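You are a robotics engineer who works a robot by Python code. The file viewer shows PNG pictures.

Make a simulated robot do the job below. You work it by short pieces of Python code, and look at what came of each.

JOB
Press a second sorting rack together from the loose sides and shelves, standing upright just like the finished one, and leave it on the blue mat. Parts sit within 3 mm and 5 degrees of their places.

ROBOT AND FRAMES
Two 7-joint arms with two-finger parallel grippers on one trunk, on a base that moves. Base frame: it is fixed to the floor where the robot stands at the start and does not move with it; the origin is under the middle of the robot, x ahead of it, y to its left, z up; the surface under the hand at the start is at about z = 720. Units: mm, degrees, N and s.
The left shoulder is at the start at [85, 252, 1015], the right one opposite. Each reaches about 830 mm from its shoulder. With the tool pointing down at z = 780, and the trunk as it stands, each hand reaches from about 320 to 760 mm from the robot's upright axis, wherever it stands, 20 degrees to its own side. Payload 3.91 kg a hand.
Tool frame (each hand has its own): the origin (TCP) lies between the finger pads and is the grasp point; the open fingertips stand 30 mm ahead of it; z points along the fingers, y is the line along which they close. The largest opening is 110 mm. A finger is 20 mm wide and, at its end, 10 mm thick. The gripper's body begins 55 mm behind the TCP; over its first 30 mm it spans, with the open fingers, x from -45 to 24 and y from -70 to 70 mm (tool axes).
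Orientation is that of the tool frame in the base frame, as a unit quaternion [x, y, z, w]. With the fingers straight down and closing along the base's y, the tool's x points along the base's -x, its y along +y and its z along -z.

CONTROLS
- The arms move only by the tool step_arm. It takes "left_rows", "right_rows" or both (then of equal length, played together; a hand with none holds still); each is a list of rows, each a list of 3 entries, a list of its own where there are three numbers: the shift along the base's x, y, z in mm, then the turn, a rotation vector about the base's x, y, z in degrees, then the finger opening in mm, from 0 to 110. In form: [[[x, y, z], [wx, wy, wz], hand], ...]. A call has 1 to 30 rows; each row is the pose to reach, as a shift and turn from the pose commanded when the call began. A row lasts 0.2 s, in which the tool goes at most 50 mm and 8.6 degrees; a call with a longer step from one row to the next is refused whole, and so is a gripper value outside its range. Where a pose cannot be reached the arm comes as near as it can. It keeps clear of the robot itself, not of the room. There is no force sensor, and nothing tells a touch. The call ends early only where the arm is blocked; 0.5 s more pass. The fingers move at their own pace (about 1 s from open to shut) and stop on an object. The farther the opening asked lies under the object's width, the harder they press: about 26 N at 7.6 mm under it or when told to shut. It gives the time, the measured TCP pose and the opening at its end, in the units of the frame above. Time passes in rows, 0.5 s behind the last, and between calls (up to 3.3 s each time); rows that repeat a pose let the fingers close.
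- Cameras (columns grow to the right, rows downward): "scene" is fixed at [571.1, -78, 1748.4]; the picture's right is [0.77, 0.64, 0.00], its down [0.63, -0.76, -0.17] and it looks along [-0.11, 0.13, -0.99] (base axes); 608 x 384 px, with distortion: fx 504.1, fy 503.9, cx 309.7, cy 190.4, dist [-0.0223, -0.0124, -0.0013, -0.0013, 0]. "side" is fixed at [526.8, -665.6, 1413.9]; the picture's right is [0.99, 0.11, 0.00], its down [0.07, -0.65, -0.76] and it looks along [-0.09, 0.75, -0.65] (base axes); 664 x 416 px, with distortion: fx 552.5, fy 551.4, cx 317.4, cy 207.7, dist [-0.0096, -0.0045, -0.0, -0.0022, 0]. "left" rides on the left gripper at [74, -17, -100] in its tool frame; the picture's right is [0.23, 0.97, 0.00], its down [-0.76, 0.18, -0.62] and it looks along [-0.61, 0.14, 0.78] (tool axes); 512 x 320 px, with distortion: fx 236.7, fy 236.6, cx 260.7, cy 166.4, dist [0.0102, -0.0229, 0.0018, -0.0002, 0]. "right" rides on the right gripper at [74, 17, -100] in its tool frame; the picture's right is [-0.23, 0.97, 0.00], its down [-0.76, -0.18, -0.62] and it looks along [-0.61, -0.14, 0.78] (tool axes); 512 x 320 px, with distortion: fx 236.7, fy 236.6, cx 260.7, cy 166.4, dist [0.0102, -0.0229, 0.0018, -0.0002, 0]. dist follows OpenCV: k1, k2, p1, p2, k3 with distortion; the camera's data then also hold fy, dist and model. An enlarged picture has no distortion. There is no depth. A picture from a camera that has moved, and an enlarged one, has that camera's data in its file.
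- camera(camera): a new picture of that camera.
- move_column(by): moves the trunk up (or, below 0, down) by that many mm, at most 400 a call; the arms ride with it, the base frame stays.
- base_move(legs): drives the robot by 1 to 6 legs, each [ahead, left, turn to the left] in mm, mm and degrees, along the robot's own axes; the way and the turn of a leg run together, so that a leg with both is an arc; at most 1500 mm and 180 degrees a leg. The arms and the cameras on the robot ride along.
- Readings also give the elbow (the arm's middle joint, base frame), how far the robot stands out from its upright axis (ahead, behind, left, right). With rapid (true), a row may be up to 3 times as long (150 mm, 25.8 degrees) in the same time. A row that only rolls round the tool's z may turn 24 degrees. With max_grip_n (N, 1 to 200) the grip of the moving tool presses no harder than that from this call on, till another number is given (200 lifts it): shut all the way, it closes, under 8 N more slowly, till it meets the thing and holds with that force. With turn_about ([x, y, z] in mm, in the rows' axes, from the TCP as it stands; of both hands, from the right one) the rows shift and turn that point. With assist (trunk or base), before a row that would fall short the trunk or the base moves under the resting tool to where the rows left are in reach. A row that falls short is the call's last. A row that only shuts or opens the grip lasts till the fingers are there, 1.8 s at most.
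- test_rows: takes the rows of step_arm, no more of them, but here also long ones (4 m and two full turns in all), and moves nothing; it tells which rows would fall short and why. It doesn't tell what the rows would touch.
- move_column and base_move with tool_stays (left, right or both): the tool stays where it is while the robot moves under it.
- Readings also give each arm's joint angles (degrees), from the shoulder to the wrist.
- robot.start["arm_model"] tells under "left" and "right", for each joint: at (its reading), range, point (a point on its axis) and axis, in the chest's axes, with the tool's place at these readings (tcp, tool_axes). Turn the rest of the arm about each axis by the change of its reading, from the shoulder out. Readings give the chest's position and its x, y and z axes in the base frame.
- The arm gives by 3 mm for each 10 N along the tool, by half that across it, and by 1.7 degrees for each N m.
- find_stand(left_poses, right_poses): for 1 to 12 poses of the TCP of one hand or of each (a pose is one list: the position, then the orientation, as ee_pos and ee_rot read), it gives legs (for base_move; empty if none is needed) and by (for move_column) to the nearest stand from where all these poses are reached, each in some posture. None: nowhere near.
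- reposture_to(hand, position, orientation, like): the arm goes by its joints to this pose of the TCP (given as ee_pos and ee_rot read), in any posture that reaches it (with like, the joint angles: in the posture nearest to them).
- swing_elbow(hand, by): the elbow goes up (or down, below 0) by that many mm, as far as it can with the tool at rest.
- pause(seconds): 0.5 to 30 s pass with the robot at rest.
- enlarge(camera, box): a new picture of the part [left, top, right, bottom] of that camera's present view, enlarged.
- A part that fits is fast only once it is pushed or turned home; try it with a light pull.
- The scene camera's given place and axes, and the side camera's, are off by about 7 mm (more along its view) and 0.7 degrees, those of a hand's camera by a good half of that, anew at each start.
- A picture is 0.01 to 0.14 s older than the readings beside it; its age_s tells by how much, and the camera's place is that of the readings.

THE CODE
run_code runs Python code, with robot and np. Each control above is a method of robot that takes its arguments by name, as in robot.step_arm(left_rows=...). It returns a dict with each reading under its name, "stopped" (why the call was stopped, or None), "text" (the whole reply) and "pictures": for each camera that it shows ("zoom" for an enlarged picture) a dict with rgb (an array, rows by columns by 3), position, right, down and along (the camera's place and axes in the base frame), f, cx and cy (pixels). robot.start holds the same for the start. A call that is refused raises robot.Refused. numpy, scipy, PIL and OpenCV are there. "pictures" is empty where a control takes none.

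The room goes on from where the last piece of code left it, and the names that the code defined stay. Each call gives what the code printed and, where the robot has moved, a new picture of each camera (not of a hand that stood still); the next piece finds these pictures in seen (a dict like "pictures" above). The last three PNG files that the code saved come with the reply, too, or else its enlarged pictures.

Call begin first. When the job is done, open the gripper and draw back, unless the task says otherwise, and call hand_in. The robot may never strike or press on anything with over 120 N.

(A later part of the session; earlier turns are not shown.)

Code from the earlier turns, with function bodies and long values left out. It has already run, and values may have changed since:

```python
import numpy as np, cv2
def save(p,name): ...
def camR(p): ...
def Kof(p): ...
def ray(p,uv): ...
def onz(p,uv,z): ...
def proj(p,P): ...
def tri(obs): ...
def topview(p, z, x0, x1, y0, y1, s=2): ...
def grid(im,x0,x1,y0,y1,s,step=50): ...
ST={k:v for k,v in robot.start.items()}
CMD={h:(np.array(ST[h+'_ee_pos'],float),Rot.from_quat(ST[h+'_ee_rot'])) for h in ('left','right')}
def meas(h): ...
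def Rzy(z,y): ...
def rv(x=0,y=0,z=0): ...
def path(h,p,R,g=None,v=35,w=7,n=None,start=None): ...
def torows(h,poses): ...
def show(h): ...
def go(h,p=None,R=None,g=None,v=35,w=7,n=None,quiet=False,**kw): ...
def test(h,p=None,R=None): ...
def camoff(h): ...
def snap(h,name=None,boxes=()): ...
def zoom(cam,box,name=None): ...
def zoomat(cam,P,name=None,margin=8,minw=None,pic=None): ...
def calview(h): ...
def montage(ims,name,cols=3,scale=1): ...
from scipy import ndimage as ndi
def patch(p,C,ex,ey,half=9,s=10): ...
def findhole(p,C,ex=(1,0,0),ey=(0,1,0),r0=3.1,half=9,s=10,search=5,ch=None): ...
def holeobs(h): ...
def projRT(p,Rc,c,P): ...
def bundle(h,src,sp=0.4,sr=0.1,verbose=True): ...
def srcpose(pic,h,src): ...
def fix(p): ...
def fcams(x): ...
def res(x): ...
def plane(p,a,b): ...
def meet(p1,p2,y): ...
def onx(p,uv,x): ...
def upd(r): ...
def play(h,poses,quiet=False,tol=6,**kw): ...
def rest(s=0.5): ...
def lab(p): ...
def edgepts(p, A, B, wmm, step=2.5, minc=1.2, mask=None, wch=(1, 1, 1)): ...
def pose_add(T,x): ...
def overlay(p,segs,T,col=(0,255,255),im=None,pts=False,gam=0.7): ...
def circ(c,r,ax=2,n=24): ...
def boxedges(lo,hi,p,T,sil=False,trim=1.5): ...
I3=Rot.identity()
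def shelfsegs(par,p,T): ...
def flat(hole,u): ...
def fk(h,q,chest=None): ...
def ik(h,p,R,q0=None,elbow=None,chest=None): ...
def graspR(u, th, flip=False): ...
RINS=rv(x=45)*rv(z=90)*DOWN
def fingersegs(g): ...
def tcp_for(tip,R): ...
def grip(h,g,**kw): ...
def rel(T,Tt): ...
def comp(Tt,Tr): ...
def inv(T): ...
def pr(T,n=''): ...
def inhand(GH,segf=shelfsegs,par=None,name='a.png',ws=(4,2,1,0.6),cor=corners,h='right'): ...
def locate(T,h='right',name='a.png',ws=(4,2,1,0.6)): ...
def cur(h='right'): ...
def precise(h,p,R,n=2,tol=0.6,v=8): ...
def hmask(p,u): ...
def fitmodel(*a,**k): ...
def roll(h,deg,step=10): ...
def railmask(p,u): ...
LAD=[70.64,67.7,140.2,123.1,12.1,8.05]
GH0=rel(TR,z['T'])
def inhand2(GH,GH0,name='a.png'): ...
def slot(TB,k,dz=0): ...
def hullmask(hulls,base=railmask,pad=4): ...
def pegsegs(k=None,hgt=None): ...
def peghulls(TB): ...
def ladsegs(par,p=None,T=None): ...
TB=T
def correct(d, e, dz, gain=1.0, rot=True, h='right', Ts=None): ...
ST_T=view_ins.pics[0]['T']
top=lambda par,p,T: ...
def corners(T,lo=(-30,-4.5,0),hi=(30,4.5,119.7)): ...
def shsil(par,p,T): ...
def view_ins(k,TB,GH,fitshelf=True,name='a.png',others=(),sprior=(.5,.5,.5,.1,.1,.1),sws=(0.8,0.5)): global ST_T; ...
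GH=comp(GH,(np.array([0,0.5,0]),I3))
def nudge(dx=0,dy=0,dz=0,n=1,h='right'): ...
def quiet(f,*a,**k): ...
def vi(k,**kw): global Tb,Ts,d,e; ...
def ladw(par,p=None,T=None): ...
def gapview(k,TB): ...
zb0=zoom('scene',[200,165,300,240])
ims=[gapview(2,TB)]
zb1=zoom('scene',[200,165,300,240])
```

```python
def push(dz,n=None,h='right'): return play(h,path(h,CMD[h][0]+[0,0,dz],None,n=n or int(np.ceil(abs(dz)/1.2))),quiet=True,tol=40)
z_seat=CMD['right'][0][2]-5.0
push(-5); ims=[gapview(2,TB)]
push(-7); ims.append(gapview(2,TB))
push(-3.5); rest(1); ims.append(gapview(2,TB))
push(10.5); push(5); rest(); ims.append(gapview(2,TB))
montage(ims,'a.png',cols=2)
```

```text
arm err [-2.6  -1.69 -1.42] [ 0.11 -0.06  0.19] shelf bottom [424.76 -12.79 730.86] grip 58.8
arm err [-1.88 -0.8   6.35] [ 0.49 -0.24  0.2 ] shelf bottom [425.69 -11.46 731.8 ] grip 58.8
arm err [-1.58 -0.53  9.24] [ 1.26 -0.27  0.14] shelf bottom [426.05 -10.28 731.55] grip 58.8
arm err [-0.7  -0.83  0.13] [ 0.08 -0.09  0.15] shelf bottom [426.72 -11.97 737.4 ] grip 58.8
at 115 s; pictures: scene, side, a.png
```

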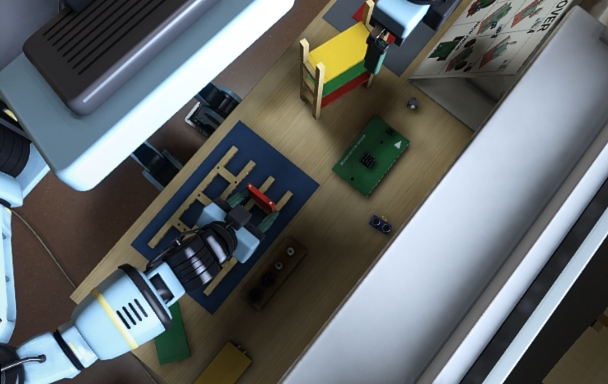

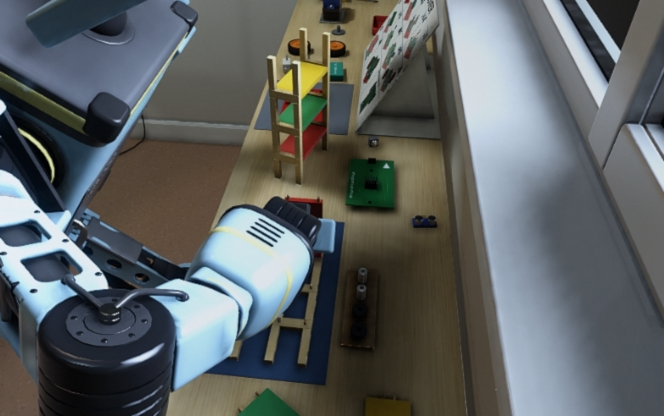

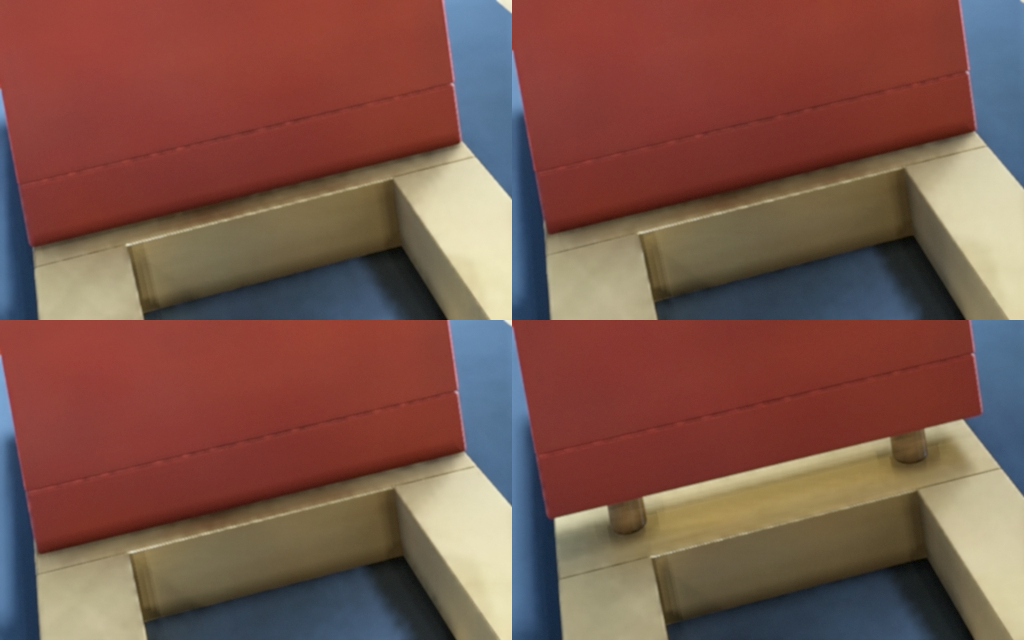

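```python
push(8,n=4); push(50,n=3)
Rp=graspR([0,-1,0],45)
Tl=flat([590,-205,724.6],[0,-1,0]); Tt=comp(Tl,inv(GH)); pr(Tt); print(np.degrees((Tt[1]*Rp.inv()).as_rotvec()))
for nm,p,R,q7 in (('lay',Tt[0],Tt[1],150),('insA red',[327,-41,810],RINS,150),('insA yel',[327,-180,810],RINS,150),('pick green',tcp_for([432,-319,727],graspR([-.82,.57,0],45)),graspR([-.82,.57,0],45),-100)):
  for dx in (0,-60):
    ch=(np.array(ST['chest position'])+[dx,0,0],np.array(ST['chest axes']).T)
    q0=np.array(ST['right_joint angles']); q0[6]=q7
    q,e_,P=ik('right',np.array(p),R,q0,1020,chest=ch); print(nm,dx,q.round(0),round(e_,1),'elbow',P[3].round(0),'wrist',P[5].round(0))
```

```text
[ 590.12 -137.25  750.37] [ 100.75 -100.76   41.63]
[-0.05  0.15 -0.07]
lay 0 [ 129.    3. -124.   66.  -93.  101.  151.] 0.0 elbow [ 419. -220. 1022.] wrist [591.  -3. 885.]
lay -60 [ 129.  -12. -147.   39.  -73.   91.  134.] 0.0 elbow [ 349. -146. 1012.] wrist [591.  -3. 885.]
insA red 0 [  80.   49.  -59.  143. -106.   63.  172.] 1.4 elbow [ 264. -466.  858.] wrist [ 328. -176.  944.]
insA red -60 [ 129.   50. -109.  132.  -90.   32.  167.] 0.0 elbow [ 261. -467. 1021.] wrist [ 327. -175.  944.]
insA yel 0 [ 143.   83. -126.  142.  -70.   41.  132.] 0.0 elbow [ 152. -558. 1018.] wrist [ 327. -314.  944.]
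insA yel -60 [ 134.   75. -115.  131.  -63.   43.  127.] 0.0 elbow [ 137. -545. 1020.] wrist [ 327. -314.  944.]
pick green 0 [ 131.   55. -123.   82.  -45.   90. -131.] 0.0 elbow [ 296. -490. 1020.] wrist [ 560. -408.  883.]
pick green -60 [ 130.   43. -128.   62.  -38.   95. -139.] 0.0 elbow [ 284. -441. 1018.] wrist [ 560. -408.  883.]
at 117 s; pictures: scene, right, side
```

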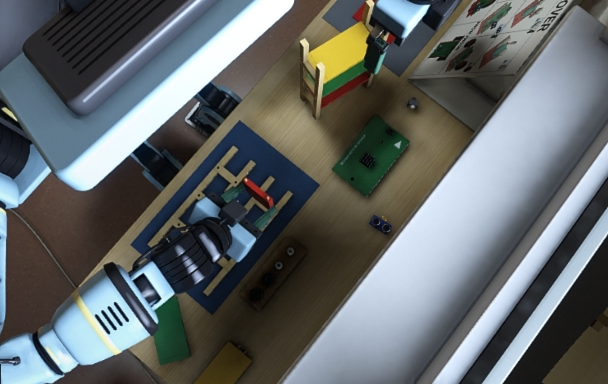

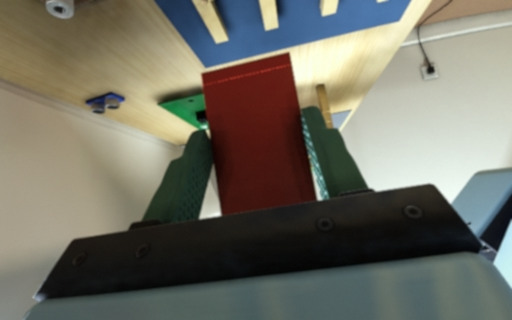

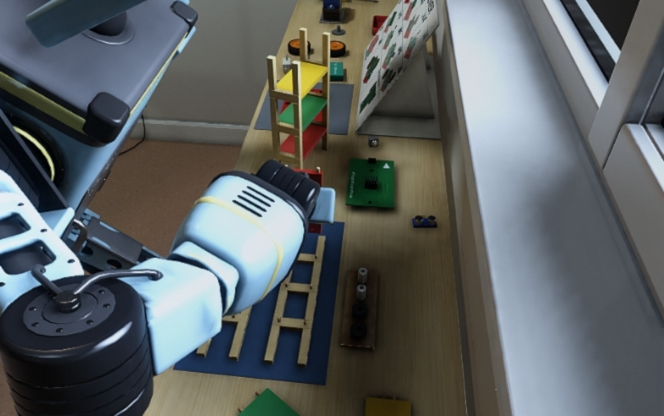

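```python
Tl=flat([603,-208,724.6],[0,-1,0]); Tt=comp(Tl,inv(GH))
go('right',[480,-110,870],v=25)
go('right',[490,-140,840],Tt[1],w=6)
go('right',Tt[0]+[-35,0,50],v=20); go('right',Tt[0]+[0,0,22],v=10); rest()
GH=inhand2(GH,GH0); print(corners(comp(cur(),GH)))
```

```text
right pos [ 479.2 -107.9  870.5] err [-0.8  2.1  0.5] rot err [ 0.08 -0.08  0.16] grip 58.8 elbow [297.9, -485.3, 1046.1] q [135.2, 55.3, -104.5, 115.1, -56.6, 45.9, 134.3]
right pos [ 487.7 -140.7  839.9] err [-2.3 -0.7 -0.1] rot err [-0.18 -0.07 -0.14] grip 58.8 elbow [394.9, -250.2, 1142.6] q [150.5, 7.1, -128.4, 98.5, -75.7, 98.8, 167.4]
right pos [ 567.8 -142.   798.6] err [-0.32 -1.75 -1.77] rot err [ 0.   -0.1  -0.22] grip 58.8 elbow [408.2, -222.3, 1092.6] q [141.4, 2.6, -131.5, 77.4, -81.4, 97.1, 154.9]
right pos [ 602.2 -141.3  771.3] err [-0.92 -1.05 -1.07] rot err [ 0.   -0.1  -0.22] grip 58.8 elbow [416.7, -199.5, 1053.9] q [135.3, -1.1, -132.9, 64.0, -83.6, 95.9, 148.1]
fit n 128 med 0.033 d [-0.16  0.52  1.93 -1.14  0.05 -0.11] par [  9.  119.7] sd [0.08 0.19 0.35 0.43 0.33 0.1  0.01 0.01]
fit n 130 med 0.038 d [-0.12  0.31  1.44 -0.03 -0.01 -0.  ] par [  9.  119.7] sd [0.06 0.14 0.21 0.1  0.1  0.07 0.01 0.01]
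free [30.63  0.14 64.42] [-100.   -100.19   42.52]
tight [30.43  0.1  64.91] [-100.68 -100.9    41.54]
[[ 631.79 -208.85  742.52]
 [ 631.85  -89.15  742.39]
 [ 631.78 -208.84  751.52]
 [ 631.84  -89.14  751.39]
 [ 571.79 -208.82  742.44]
 [ 571.85  -89.12  742.32]
 [ 571.78 -208.81  751.44]
 [ 571.84  -89.11  751.32]]
at 125 s; pictures: scene, right, side, a.png
```

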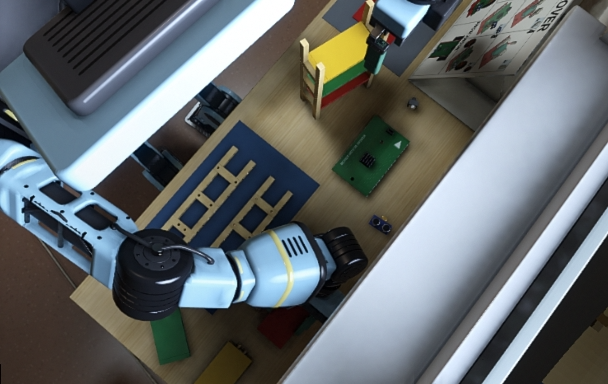

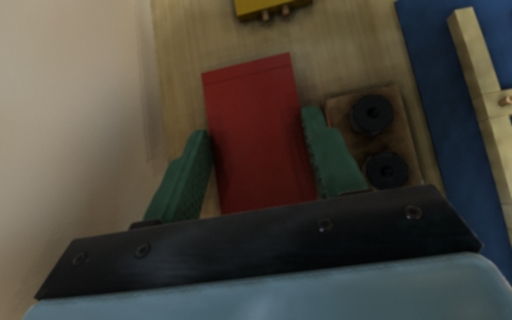

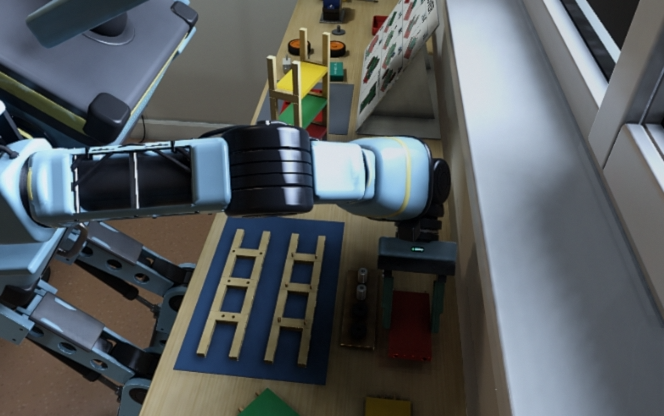

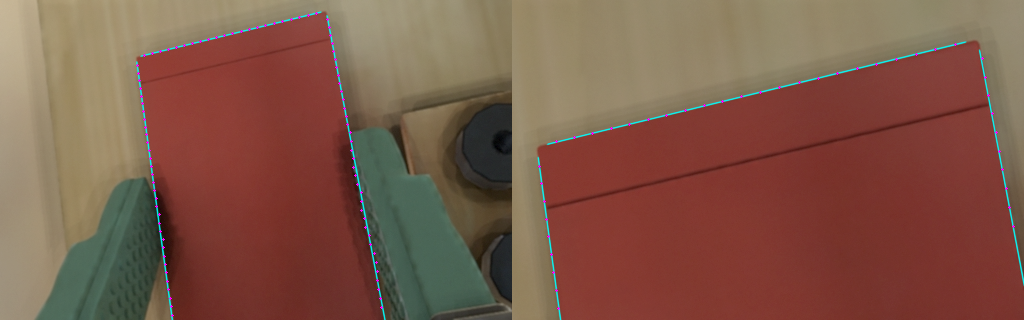

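```python
fp=fix(snap('right')); T=comp(fp['T'],GH)
za_=fix(zoomat('right',corners(T,hi=(30,5,80)),pic=fp,margin=5)); zb_=fix(zoomat('right',corners(T,hi=(30,5,15)),pic=fp,margin=5))
old=view_ins.pics
GAM=0.7
def lab(p):
    k='_lab%.2f'%GAM
    if k not in p:
        a=(p['rgb']/255.)**GAM; a=a/np.percentile(a,70)*150
        p[k]=[ndi.gaussian_filter(a[...,c],1.0) for c in range(3)]
    return p[k]
for GAM in (0.7,1.0,1.5,2.2):
    for pics in ([za_,zb_],[old[0],old[3]]):
        T0=comp(pics[0]['T'],(GH[0],GH0[1]))
        T3,_=quiet(fitmodel,pics,lambda par,p,T:[((s*30,-4.5*-1,2),(s*30,4.5,35)) for s in (-1,1)]+[((-28,4.5,0),(28,4.5,0))],T0,[],prior=(3,3,3,.05,.05,.05),ws=(1.2,0.8,0.5),mask=railmask)
        print(GAM,rel(T3,pics[0]['T'])[0])
```

```text
0.7 [30.49  0.13 64.71]
0.7 [29.82  0.25 65.84]
1.0 [30.53  0.13 64.63]
1.0 [29.81  0.21 65.86]
1.5 [30.58  0.14 64.5 ]
1.5 [29.85  0.19 65.77]
2.2 [30.66  0.16 64.32]
2.2 [29.71  0.16 64.84]
at 125 s; pictures: 379_zoom.png, 380_zoom.png
```

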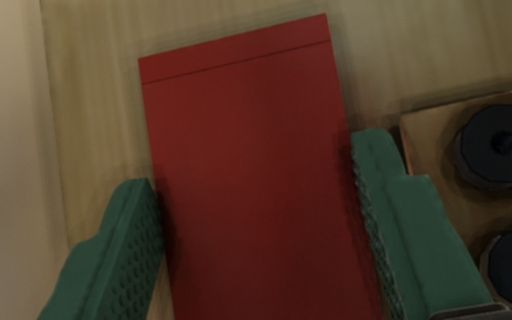

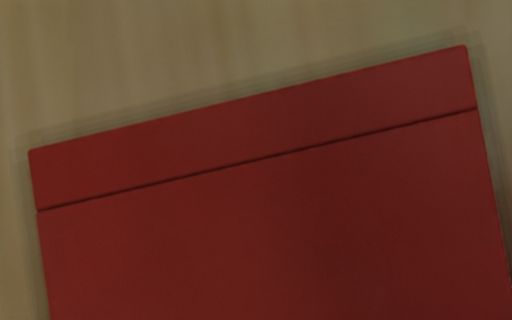

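```python
GAM=1.0
c=cur(); go('right',CMD['right'][0]+[0,0,-12],v=6,quiet=True)
c=cur(); zlow=corners(comp(c,GH))[:,2].min(); print(zlow)
go('right',CMD['right'][0]+[0,0,719.8-zlow],v=4); rest(); TR=comp(cur(),GH); grip('right',76)
go('right',CMD['right'][0]+[0,0,22],v=10); go('right',CMD['right'][0]+[-35,0,28],v=15)
go('right',[490,-150,850],v=25); go('right',[490,-170,860],RINS,w=7)
roll('right',-180)
```

```text
730.006267801719
right pos [ 601.4 -141.3  751. ] err [-1.72 -1.05  0.84] rot err [ 0.   -0.1  -0.22] grip 58.8 elbow [418.1, -197.2, 1039.4] q [132.7, -1.7, -133.6, 62.4, -84.6, 94.7, 148.6]
right pos [ 601.4 -141.5  751.4] err [-1.72 -1.25  1.24] rot err [-0.03 -0.07 -0.15] grip 75.6 elbow [415.5, -199.8, 1037.9] q [132.8, -1.7, -133.6, 62.5, -84.6, 94.7, 148.6]
right pos [ 601.4 -139.4  771.8] err [-1.72  0.85 -0.36] rot err [-0.03 -0.07 -0.15] grip 75.6 elbow [415.1, -201.9, 1053.1] q [135.2, -1.0, -132.6, 64.0, -83.8, 96.1, 148.1]
right pos [ 566.6 -140.6  801.1] err [-1.52 -0.35  0.94] rot err [-0.1  -0.14 -0.11] grip 75.6 elbow [411.7, -226.3, 1086.7] q [141.1, 2.8, -130.7, 77.3, -81.9, 97.7, 154.9]
right pos [ 487.4 -151.1  851.2] err [-2.6 -1.1  1.2] rot err [ 0.15 -0.18 -0.01] grip 75.6 elbow [391.3, -262.4, 1144.2] q [150.9, 9.9, -127.0, 100.3, -77.0, 100.4, 167.1]
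right pos [ 488.4 -170.7  859.5] err [-1.6 -0.7 -0.5] rot err [0.15 0.01 0.18] grip 75.6 elbow [262.3, -513.2, 1028.0] q [132.4, 62.7, -102.4, 111.4, -52.6, 52.6, 123.7]
right pos [ 488.1 -171.2  859.8] err [-1.9 -1.2 -0.2] rot err [-0.33  0.06  0.15] grip 75.6 elbow [261.2, -513.2, 1005.2] q [123.6, 63.2, -91.3, 111.5, -57.4, 56.5, 37.1]
right pos [ 489.2 -170.7  859.5] err [-0.8 -0.7 -0.5] rot err [-0.21 -0.01 -0.18] grip 75.6 elbow [263.9, -513.9, 986.7] q [113.8, 63.0, -79.3, 111.6, -61.8, 60.3, -49.9]
at 139 s; pictures: scene, right, side
```

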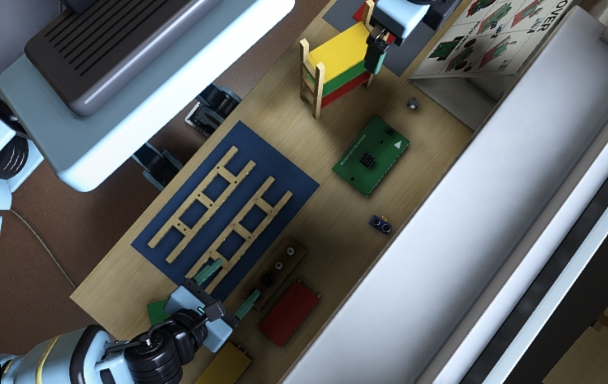

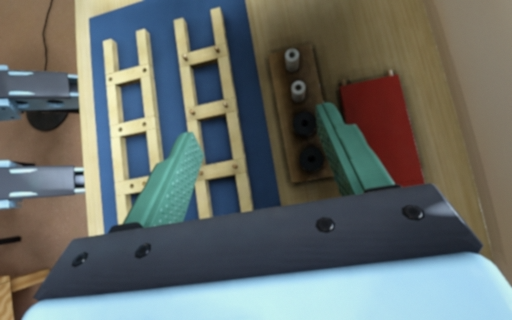

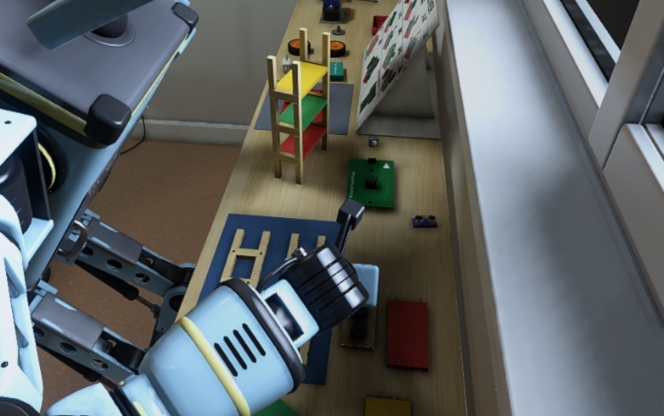

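```python
def flipend(T):
    u=T[1].apply([0,0,1]); u[2]=0; o=T[0]+T[1].apply([0,0,119.7]); o[2]=724.4
    return flat(o,u)
def hover(T,dz=35,g=78,off=(0,0,0)):
    u=-T[1].apply([0,0,1]); R=graspR(u,45); p=tcp_for(np.r_[(T[0]-45*u)[:2],727.6],R)
    go('right',p+[0,0,dz]+off,R,g=g,v=25,tol=8); rest(); return locate(T)
def descend(T):
    u=-T[1].apply([0,0,1]); R=graspR(u,45); p=tcp_for(np.r_[(T[0]-45*u)[:2],727.6],R)
    go('right',p+[0,0,12],R,v=8,quiet=True); precise('right',p+[0,0,12],R,n=1,tol=1)
    go('right',CMD['right'][0]+[0,0,-12],v=5,quiet=True); precise('right',p,R,n=1,tol=1)
    T,z=locate(T,ws=(2,1,0.6)); G=rel(T,z['T']); pr(G); return T,G
TR=flipend(TR); print(TR[0])
go('right',[560,-160,805],v=25)
TR,z=hover(TR,off=(-3,0,0)); TR,GH0=descend(TR)
```

```text
[601.94 -88.43 724.4 ]
right pos [ 557.1 -159.6  803.9] err [-2.9  0.4 -1.1] rot err [-0.1   0.03 -0.07] grip 75.6 elbow [304.7, -474.0, 959.2] q [109.0, 51.8, -80.6, 93.3, -62.2, 60.4, -60.0]
right pos [ 596.2 -154.7  783.7] err [-2.73 -0.05 -0.11] rot err [-0.18 -0.04 -0.09] grip 77.9 elbow [329.8, -445.7, 944.3] q [107.6, 45.1, -79.9, 81.7, -61.6, 62.3, -65.6]
fit n 94 med 0.028 d [ 0.9  -0.91  0.02 -0.01  0.01 -0.17] par [  9.  119.7] sd [0.08 0.13 0.24 0.1  0.1  0.08 0.01 0.01]
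shelf [602.84 -89.35 724.42] u [ 0.  1. -0.] tip [ 596.85 -133.91  762.36]
  err [ 1.24  1.23 -0.62] [ 0.05  0.06 -0.1 ]
  err [-0.36 -0.05  0.4 ] [ 0.12  0.04 -0.06]
fit n 92 med 0.038 d [ 0.42 -0.43 -0.16 -0.01  0.01  0.06] par [  9.  119.7] sd [0.08 0.15 0.21 0.1  0.1  0.09 0.01 0.01]
shelf [603.26 -89.78 724.27] u [ 0.  1. -0.] tip [ 603.05 -134.34  727.15]
 [29.55  0.11 63.49] [-100.71 -100.82   41.82]
at 144 s; pictures: scene, right, side, a.png
```

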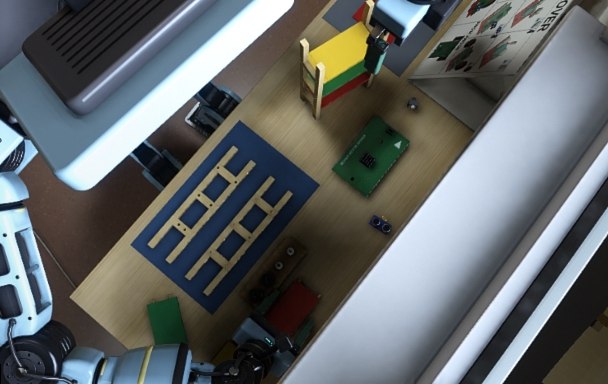

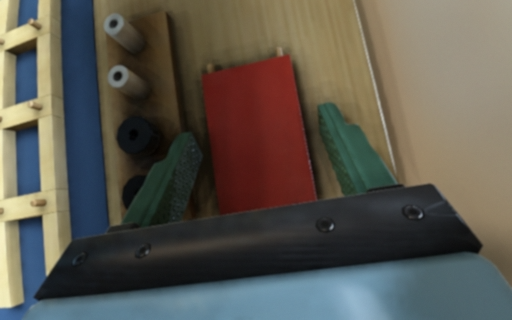

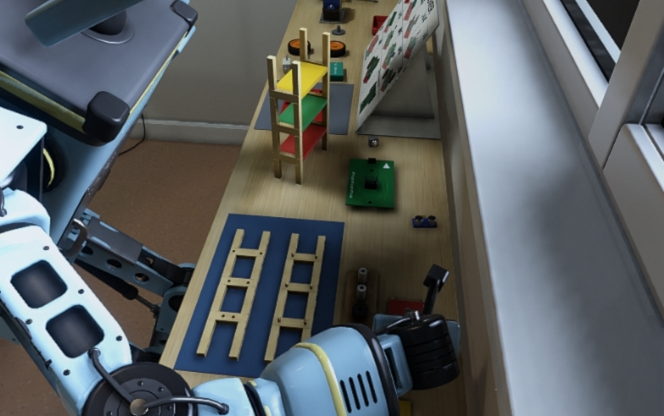

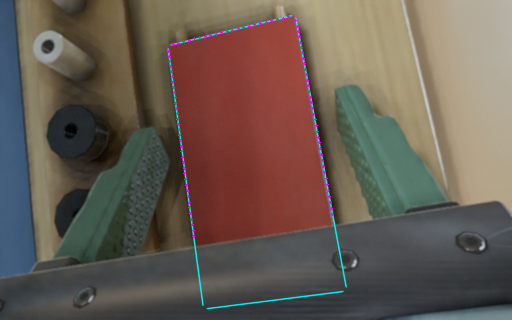

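```python
grip('right',64); grip('right',0)
go('right',CMD['right'][0]+[0,0,15],v=8); go('right',CMD['right'][0]+[-30,-10,45],v=15)
GH=inhand2(GH0,GH0)
go('right',[490,-170,870],graspR([0,1,0],45),v=25)
roll('right',180)
r=upd(robot.base_move(legs=[[-75,0,0]])); print(r['stopped'],ST['robot x, y, heading'])
for h in CMD: CMD[h]=meas(h)
GH=inhand2(GH,GH0,'b.png')
```

```text
right pos [ 602.7 -155.9  747.8] err [-0.99 -1.39 -0.49] rot err [-0.2  -0.01  0.  ] grip 64.0 elbow [335.1, -437.2, 927.1] q [104.3, 43.0, -79.9, 77.5, -62.0, 61.0, -69.4]
right pos [ 602.5 -156.1  747.8] err [-1.19 -1.59 -0.49] rot err [-0.1   0.03  0.11] grip 58.8 elbow [333.6, -434.2, 928.6] q [104.2, 43.0, -79.9, 77.6, -62.0, 61.1, -69.4]
right pos [ 603. -152.  762.] err [-0.69  2.51 -1.29] rot err [-0.1   0.03  0.11] grip 58.8 elbow [334.8, -439.0, 935.1] q [105.5, 43.3, -79.6, 78.7, -62.1, 61.8, -67.8]
right pos [ 573.3 -166.4  806.3] err [-0.39 -1.89 -1.99] rot err [-0.1   0.03  0.11] grip 58.8 elbow [315.3, -467.6, 956.7] q [109.6, 50.5, -80.2, 89.6, -61.1, 62.1, -62.0]
fit n 130 med 0.041 d [ 0.02  0.13 -1.13  0.45 -0.43 -0.37] par [  9.  119.7] sd [0.07 0.19 0.35 0.39 0.34 0.09 0.01 0.01]
fit n 130 med 0.053 d [-0.11  0.3  -1.48 -0.   -0.   -0.14] par [  9.  119.7] sd [0.06 0.13 0.21 0.1  0.1  0.07 0.01 0.01]
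free [28.84  0.12 64.38] [-100.82 -100.44   42.71]
tight [28.71  0.   64.75] [-100.71 -100.91   41.96]
right pos [ 487.1 -170.5  871.7] err [-2.9 -0.5  1.7] rot err [-0.1   0.03 -0.07] grip 58.8 elbow [261.3, -514.6, 988.9] q [114.9, 63.0, -79.0, 111.9, -61.2, 61.0, -49.0]
right pos [ 487.3 -169.1  870.7] err [-2.7  0.9  0.7] rot err [-0.08  0.11  0.04] grip 58.8 elbow [262.3, -515.2, 1009.7] q [121.8, 63.2, -88.3, 111.5, -58.0, 57.7, 38.4]
right pos [ 487.2 -169.   871.2] err [-2.8  1.   1.2] rot err [ 0.26  0.03 -0.07] grip 58.8 elbow [263.6, -512.3, 1034.4] q [133.6, 62.9, -102.5, 111.7, -52.1, 53.2, 124.4]
None [-74.8, 22.7, -0.1]
fit n 130 med 0.049 d [-0.23 -0.3   0.14 -0.21  0.2   0.2 ] par [  9.  119.7] sd [0.08 0.35 0.19 0.38 0.09 0.35 0.01 0.01]
fit n 130 med 0.042 d [-0.16 -0.07  0.02 -0.    0.09  0.  ] par [  9.  119.7] sd [0.06 0.2  0.13 0.1  0.06 0.1  0.01 0.01]
free [28.83  0.24 64.43] [-100.76 -100.66   42.26]
tight [28.75  0.16 64.68] [-100.71 -100.88   41.92]
at 155 s; pictures: scene, right, left, side, a.png, b.png
```

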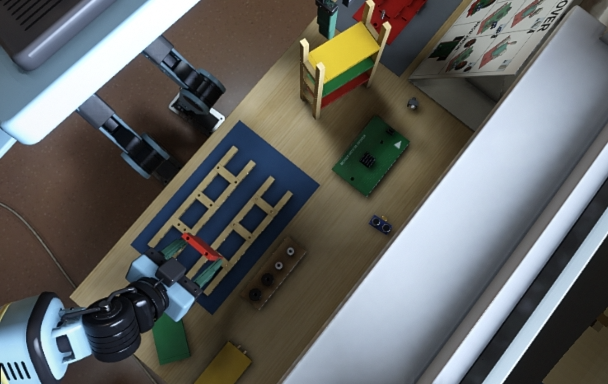

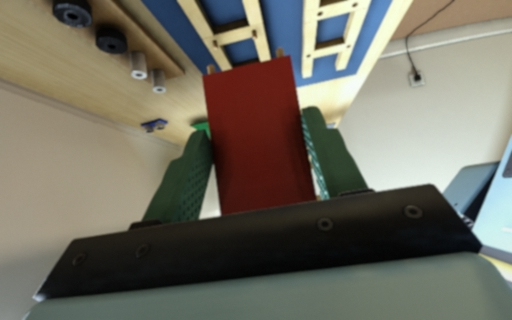

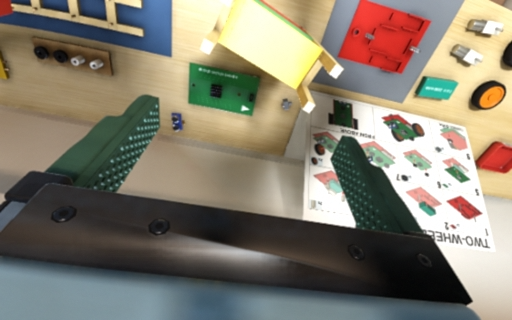

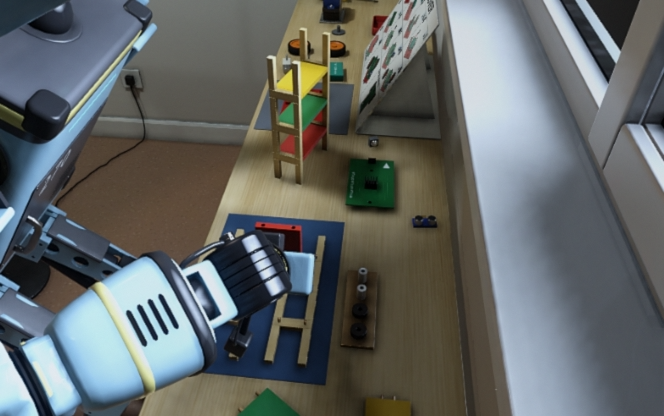

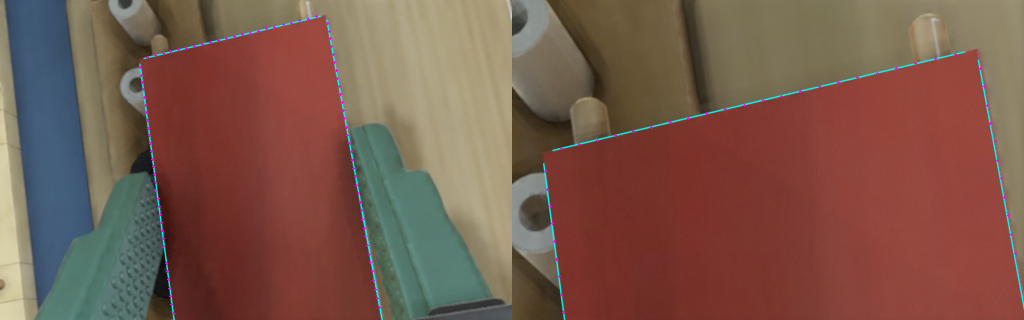

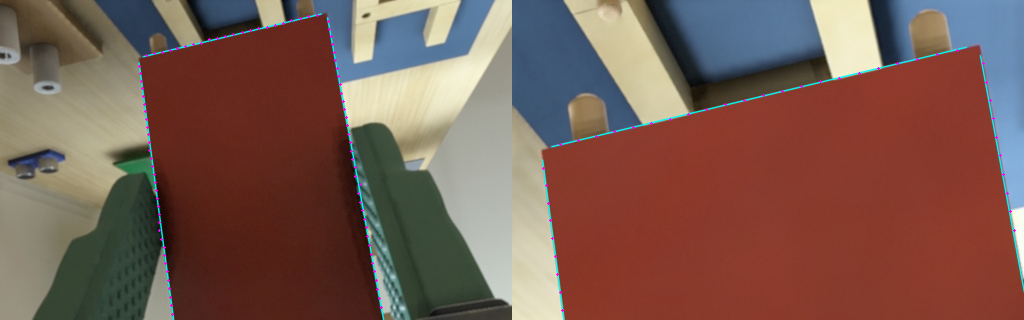

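```python
LAD=[71.,68.,141.,124.,12.,8.]; YR=(-71.,0.,68.); SP=(16.,32.,48.); SH=[9.,120.]
def corners(T,lo=(-30,-4.5,0),hi=(30,4.5,120)): return T[0]+T[1].apply([[x,y,z] for x in (lo[0],hi[0]) for y in (lo[1],hi[1]) for z in (lo[2],hi[2])])
def ladb(par,p=None,T=None,z=0):
    b=par[0] if len(par) else 0.15; d1,d2,l1,l2=LAD[:4]; o=30+b; i=18-b; rw=8+b; S=[]
    for s in (-1,1):
        ys=np.linspace(-l1+1,l2-1,11)
        for a,c in zip(ys[:-1],ys[1:]): S.append(((o*s,a,z),(o*s,c,z)))
        for a,c in ((-l1,-d1-8),(-d1+8,-8),(8,d2-8),(d2+8,l2)):
            m=(a+c)/2; S+=[((i*s,a+2,z),(i*s,m,z)),((i*s,m,z),(i*s,c-2,z))]
        for y in (-l1-b,l2+b): S.append(((s*19,y,z),(29*s,y,z)))
        for y in YR: S.append(((-16,y+s*rw,z),(16,y+s*rw,z)))
    return S
def pegmodel(k):
    def f(par,p,T):
        b,b2=par if len(par) else (0,0); c=T[1].inv().apply(p['position']-T[0]); S=[]; sy=np.sign(c[1])
        for s in (-1,1):
            C=np.array([s*SP[k]/2,0,0]); v=c-C; v[2]=0; v/=np.linalg.norm(v); t=np.array([-v[1],v[0],0])
            for q in (-1,1):
                for z0 in (-7.0,-6.2): S.append((C+q*(2.5+b)*t+[0,0,z0],C+q*(2.5+b)*t+[0,0,z0+2.2]))
            S.append(((s*(30+b2),4.5*sy,2),(s*(30+b2),4.5*sy,35)))
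        S.append(((-28,4.5*sy,-b2),(28,4.5*sy,-b2)))
        return S
    return f
def holepts(TA,k): return TA[0]+TA[1].apply([[s*SP[k]/2,YR[k],0] for s in (-1,1)])
def shelfhull(Ts,k): return [corners(Ts)]+[corners(Ts,(s*SP[k]/2-3,-3,-9),(s*SP[k]/2+3,3,0)) for s in (-1,1)]
def viewA(k,TA,GH,fitshelf=True,name='a.png',others=(),useholes=True):
    global ST_T
    fp=fix(snap('right')); ST_T=fp['T']; Ts=comp(fp['T'],GH); y=YR[k]; hp=holepts(TA,k)
    za=fix(zoomat('right',np.r_[corners(TA,(-32,y-30,0),(32,y+8,0)),corners(Ts,hi=(30,5,8))],pic=fp,margin=4))
    zz=[fix(zoomat('right',np.r_[hp[i][None],corners(Ts,(s*SP[k]/2-3,-3,-9),(s*SP[k]/2+3,4.5,2))],pic=fp,margin=6)) for i,s in ((0,1),(1,-1))]
    zs=fix(zoomat('right',corners(Ts,hi=(30,5,60)),pic=fp,margin=5)); pics=[za]+zz+[zs]; par=[0,0]
    if fitshelf: Ts,par=fitmodel(pics,pegmodel(k),Ts,[0,0],prior=(1,1,1,.1,.1,.1),psd=(.3,.3),ws=(0.8,0.5),mask=railmask,sig=0.08)
    m=hullmask(shelfhull(Ts,k)+[corners(o) for o in others],hmask)
    T,b=fitmodel([za]+zz,ladb,TA,[0.15],prior=(2,2,1.5,.1,.1,.3),psd=[.15],ws=(2,1,0.6),mask=m)
    ims=[]
    if useholes:
        hs=[findhole(z,P,T[1].apply([1,0,0]),T[1].apply([0,1,0]),r0=2.7,search=1.5) for z,P in zip(zz,holepts(T,k))]
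        if all(hs): print('holes',[ (T[1].inv().apply(h['P']-P).round(2).tolist(),h['n'],round(h['rms'],2)) for h,P in zip(hs,holepts(T,k))])
    for q in pics:
        im=overlay(q,ladb(b),T,pts=True); im=overlay(q,[circ((s*SP[k]/2,y,0),2.7) for s in (-1,1)],T,(255,255,0),im); im=overlay(q,pegmodel(k)(par,q,Ts),Ts,(0,255,0),im); ims.append(im[::-1,::-1])
    montage(ims,name,cols=2)
    d=rel(Ts,comp(T,(np.array([0,y,0]),I3))); e=np.degrees((d[1]*rv(z=180)).as_rotvec())
    print('A',T[0],np.degrees(T[1].as_rotvec()),' shelf rel. slot',d[0],'rot',e); pr(rel(Ts,fp['T']),'GH'); print('arm err',ST_T[0]-CMD['right'][0])
    viewA.pics=pics
    return T,Ts,d[0],e
TA=(np.array([327.2,-82.6,731.5]),rv(z=0.25))
def slot(T,k,dz=0): return comp(T,(np.array([0,YR[k],dz]),rv(z=180)))
Tt=comp(slot(TA,2,17),inv(GH)); pr(Tt)
go('right',Tt[0]+[0,0,40],Tt[1],v=25); go('right',Tt[0],v=10); rest()
T,Ts,d,e=viewA(2,TA,GH)
```

```text
[327.09 -40.13 814.52] [-101.09  100.47   41.88]
right pos [328.  -39.  852.8] err [ 0.91  1.13 -1.72] rot err [-0.03  0.24 -0.25] grip 58.8 elbow [247.1, -459.0, 1059.0] q [137.0, 48.8, -110.1, 129.6, -76.6, 32.7, 160.8]
right pos [326.9 -39.6 814.5] err [-0.19  0.53 -0.02] rot err [-0.03  0.1  -0.31] grip 58.8 elbow [252.7, -457.0, 1041.0] q [132.7, 48.0, -113.1, 128.8, -83.1, 29.3, 161.4]
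fit n 172 med 0.026 d [-0.15 -0.9   0.4  -0.01 -0.02 -0.01] par [-0.1  -0.16] sd [0.03 0.18 0.08 0.1  0.05 0.08 0.03 0.04]
fit n 151 med 0.046 d [-0.63 -0.2   0.96  0.03  0.   -0.19] par [-0.] sd [0.13 0.25 0.18 0.09 0.09 0.11 0.03]
holes [([-0.03, 0.32, 0.0], 33, np.float64(0.06)), ([-0.01, 0.47, 0.0], 37, np.float64(0.07))]
A [326.57 -82.8  732.46] [0.03 0.   0.06]  shelf rel. slot [-0.04 -0.62 16.01] rot [-0.07  0.18 -0.11]
GH [29.1   0.31 63.76] [-100.69 -100.87   41.9 ]
arm err [-0.2   0.11 -0.38]
at 159 s; pictures: scene, right, side, a.png
```

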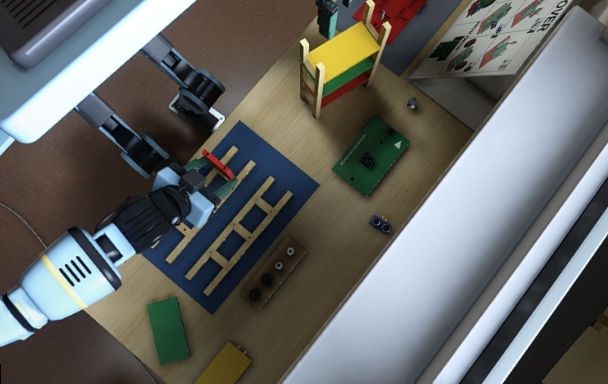

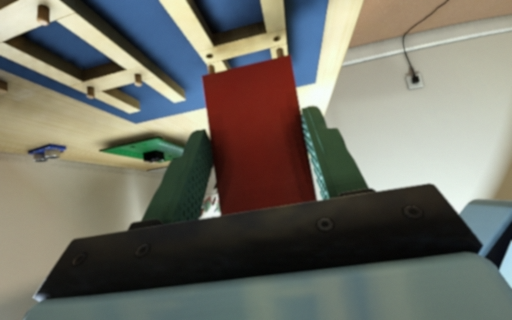

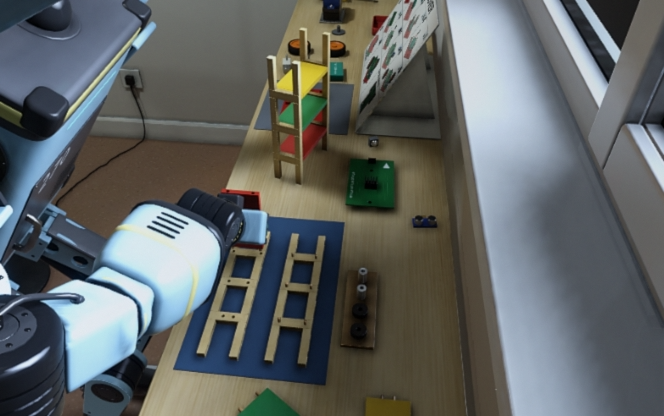

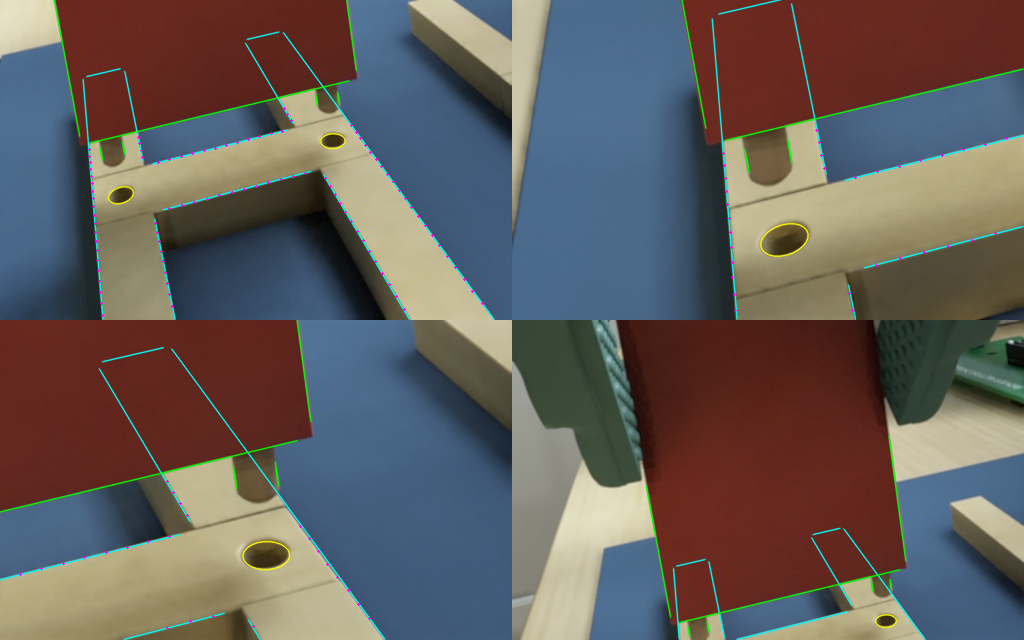

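```python
GH=rel(Ts,ST_T); TA=T
def va(k,**kw):
    global Ts,d,e,Ta
    Ta,Ts,d,e=quiet(viewA,k,TA,GH,**kw); g=rel(Ts,ST_T)
    print('d',d,'rot',e,'| A',Ta[0],round(float(np.degrees(Ta[1].as_rotvec())[2]),2),'| GH',g[0]-GH[0],'| arm err',ST_T[0]-CMD['right'][0],np.degrees((ST_T[1]*CMD['right'][1].inv()).as_rotvec()))
nudge(0,0.7,-5.5,n=3); va(2)
nudge(-d[0]*.5,-d[1]*.5+0.1,-(d[2]-6.0),n=5); va(2,fitshelf=False,useholes=False)
```

```text
d [ 0.42 -0.29 10.74] rot [-0.1   0.1  -0.16] | A [326.89 -83.52 731.94] 0.13 | GH [-0.    0.01 -0.03] | arm err [ 0.44 -0.98 -0.67] [-0.03  0.12 -0.26]
d [0.91 0.55 7.77] rot [ 0.04  0.02 -0.23] | A [327.02 -83.92 731.69] 0.21 | GH [0. 0. 0.] | arm err [ 1.07 -0.91  0.81] [ 0.08  0.04 -0.26]
at 161 s; pictures: scene, right, side, a.png
```

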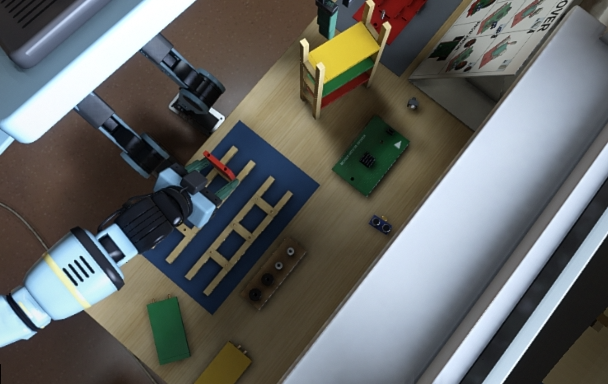

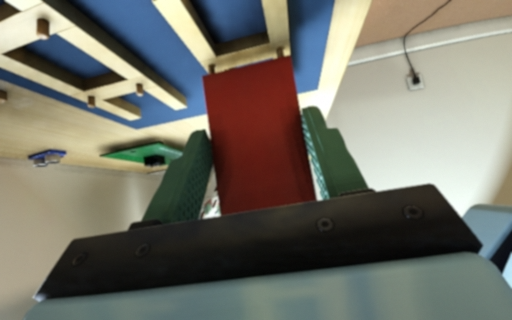

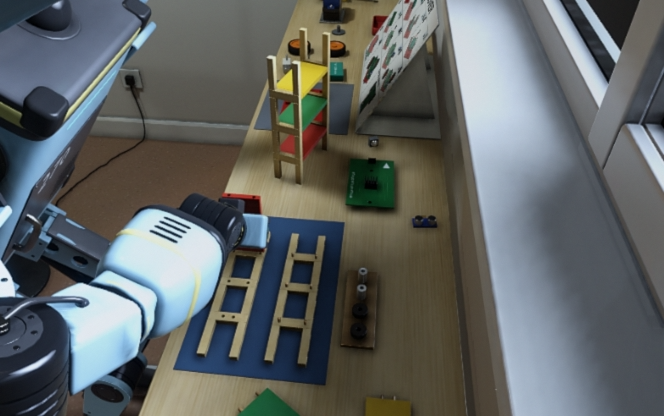

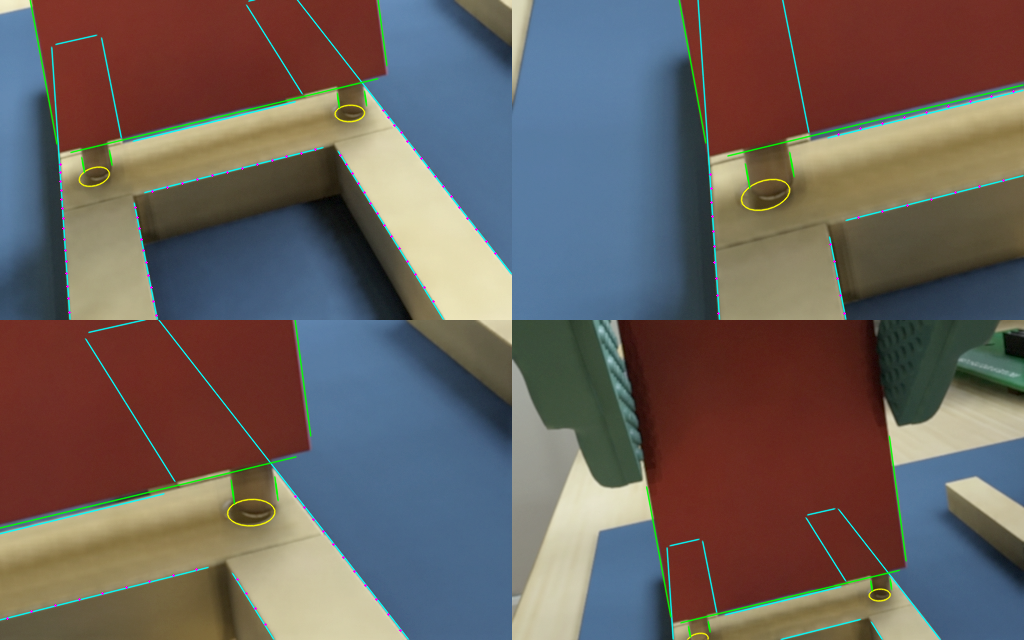

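```python
raw0=[q['rgb'][::-1,::-1] for q in viewA.pics[1:3]]
nudge(-1.0,-0.7,0.3,n=4); va(2,fitshelf=False,useholes=False)
montage([(255*(i/255.)**0.7).astype(np.uint8) for i in raw0+[q['rgb'][::-1,::-1] for q in viewA.pics[1:3]]],'b.png',cols=2)
```

```text
d [0.64 0.63 7.45] rot [-0.11  0.05 -0.29] | A [326.73 -84.13 732.09] 0.29 | GH [ 0. -0.  0.] | arm err [ 1.45 -0.14  0.63] [-0.08  0.07 -0.24]
at 162 s; pictures: scene, side, a.png, b.png
```

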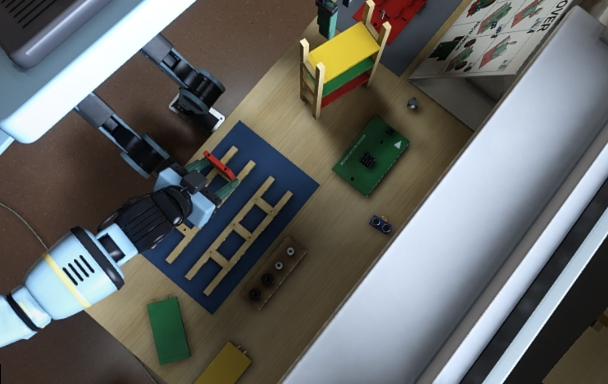

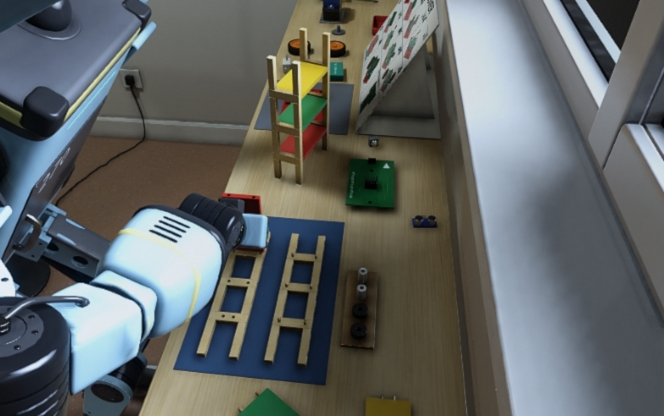

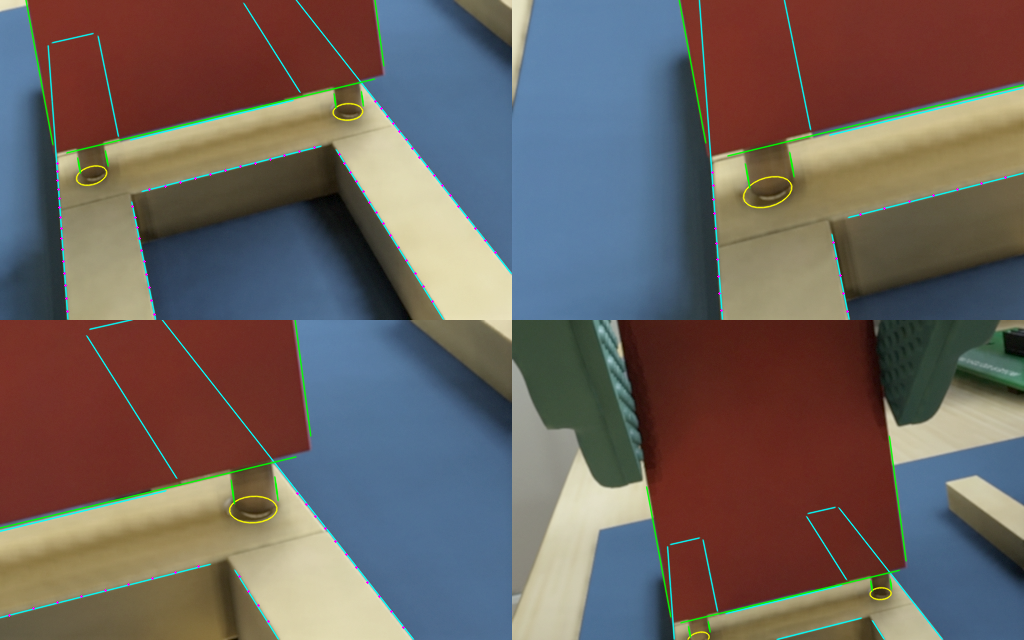

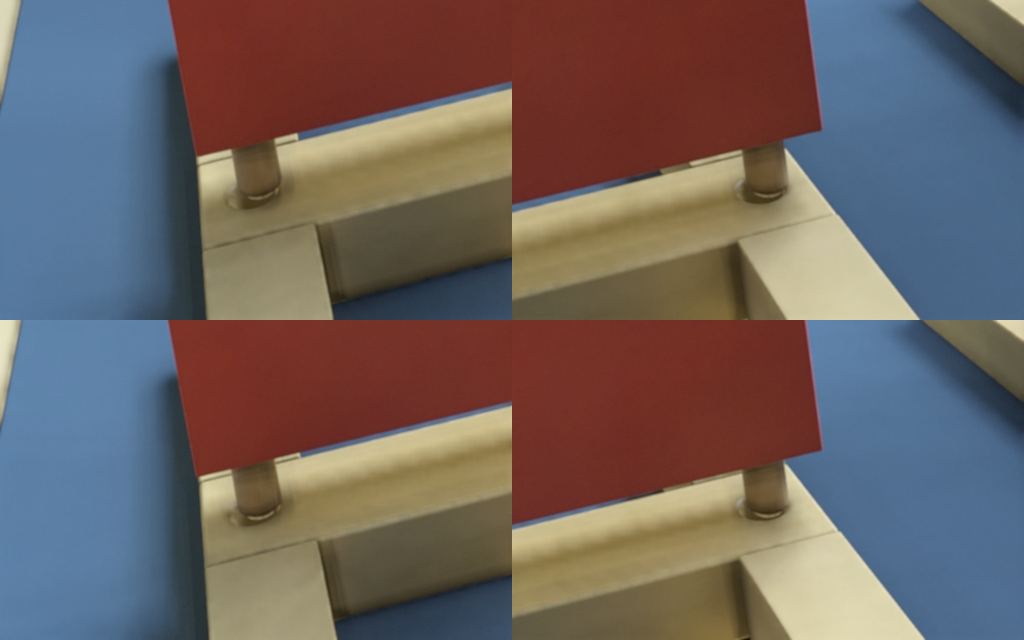

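```python
def raws(): return [(255*(q['rgb'][::-1,::-1]/255.)**0.7).astype(np.uint8) for q in viewA.pics[1:3]]
p0,R0=CMD['right']
play('right',[(p0+[0,0,1.0],R0,0),(p0+[-0.3,-0.2,1.5],R0,0),(p0+[-0.4,-0.2,1.0],R0,0),(p0+[-0.4,-0.2,0],R0,0),(p0+[-0.4,-0.2,-1],R0,0),(p0+[-0.4,-0.2,-2],R0,0)],quiet=True)
va(2,fitshelf=False,useholes=False); montage(raws(),'a.png',cols=2)
```

```text
d [0.21 0.57 6.26] rot [ 0.2   0.11 -0.28] | A [325.65 -83.34 731.67] 0.33 | GH [-0.  0. -0.] | arm err [0.4  0.42 0.89] [ 0.23  0.15 -0.19]
at 163 s; pictures: scene, side, a.png
```

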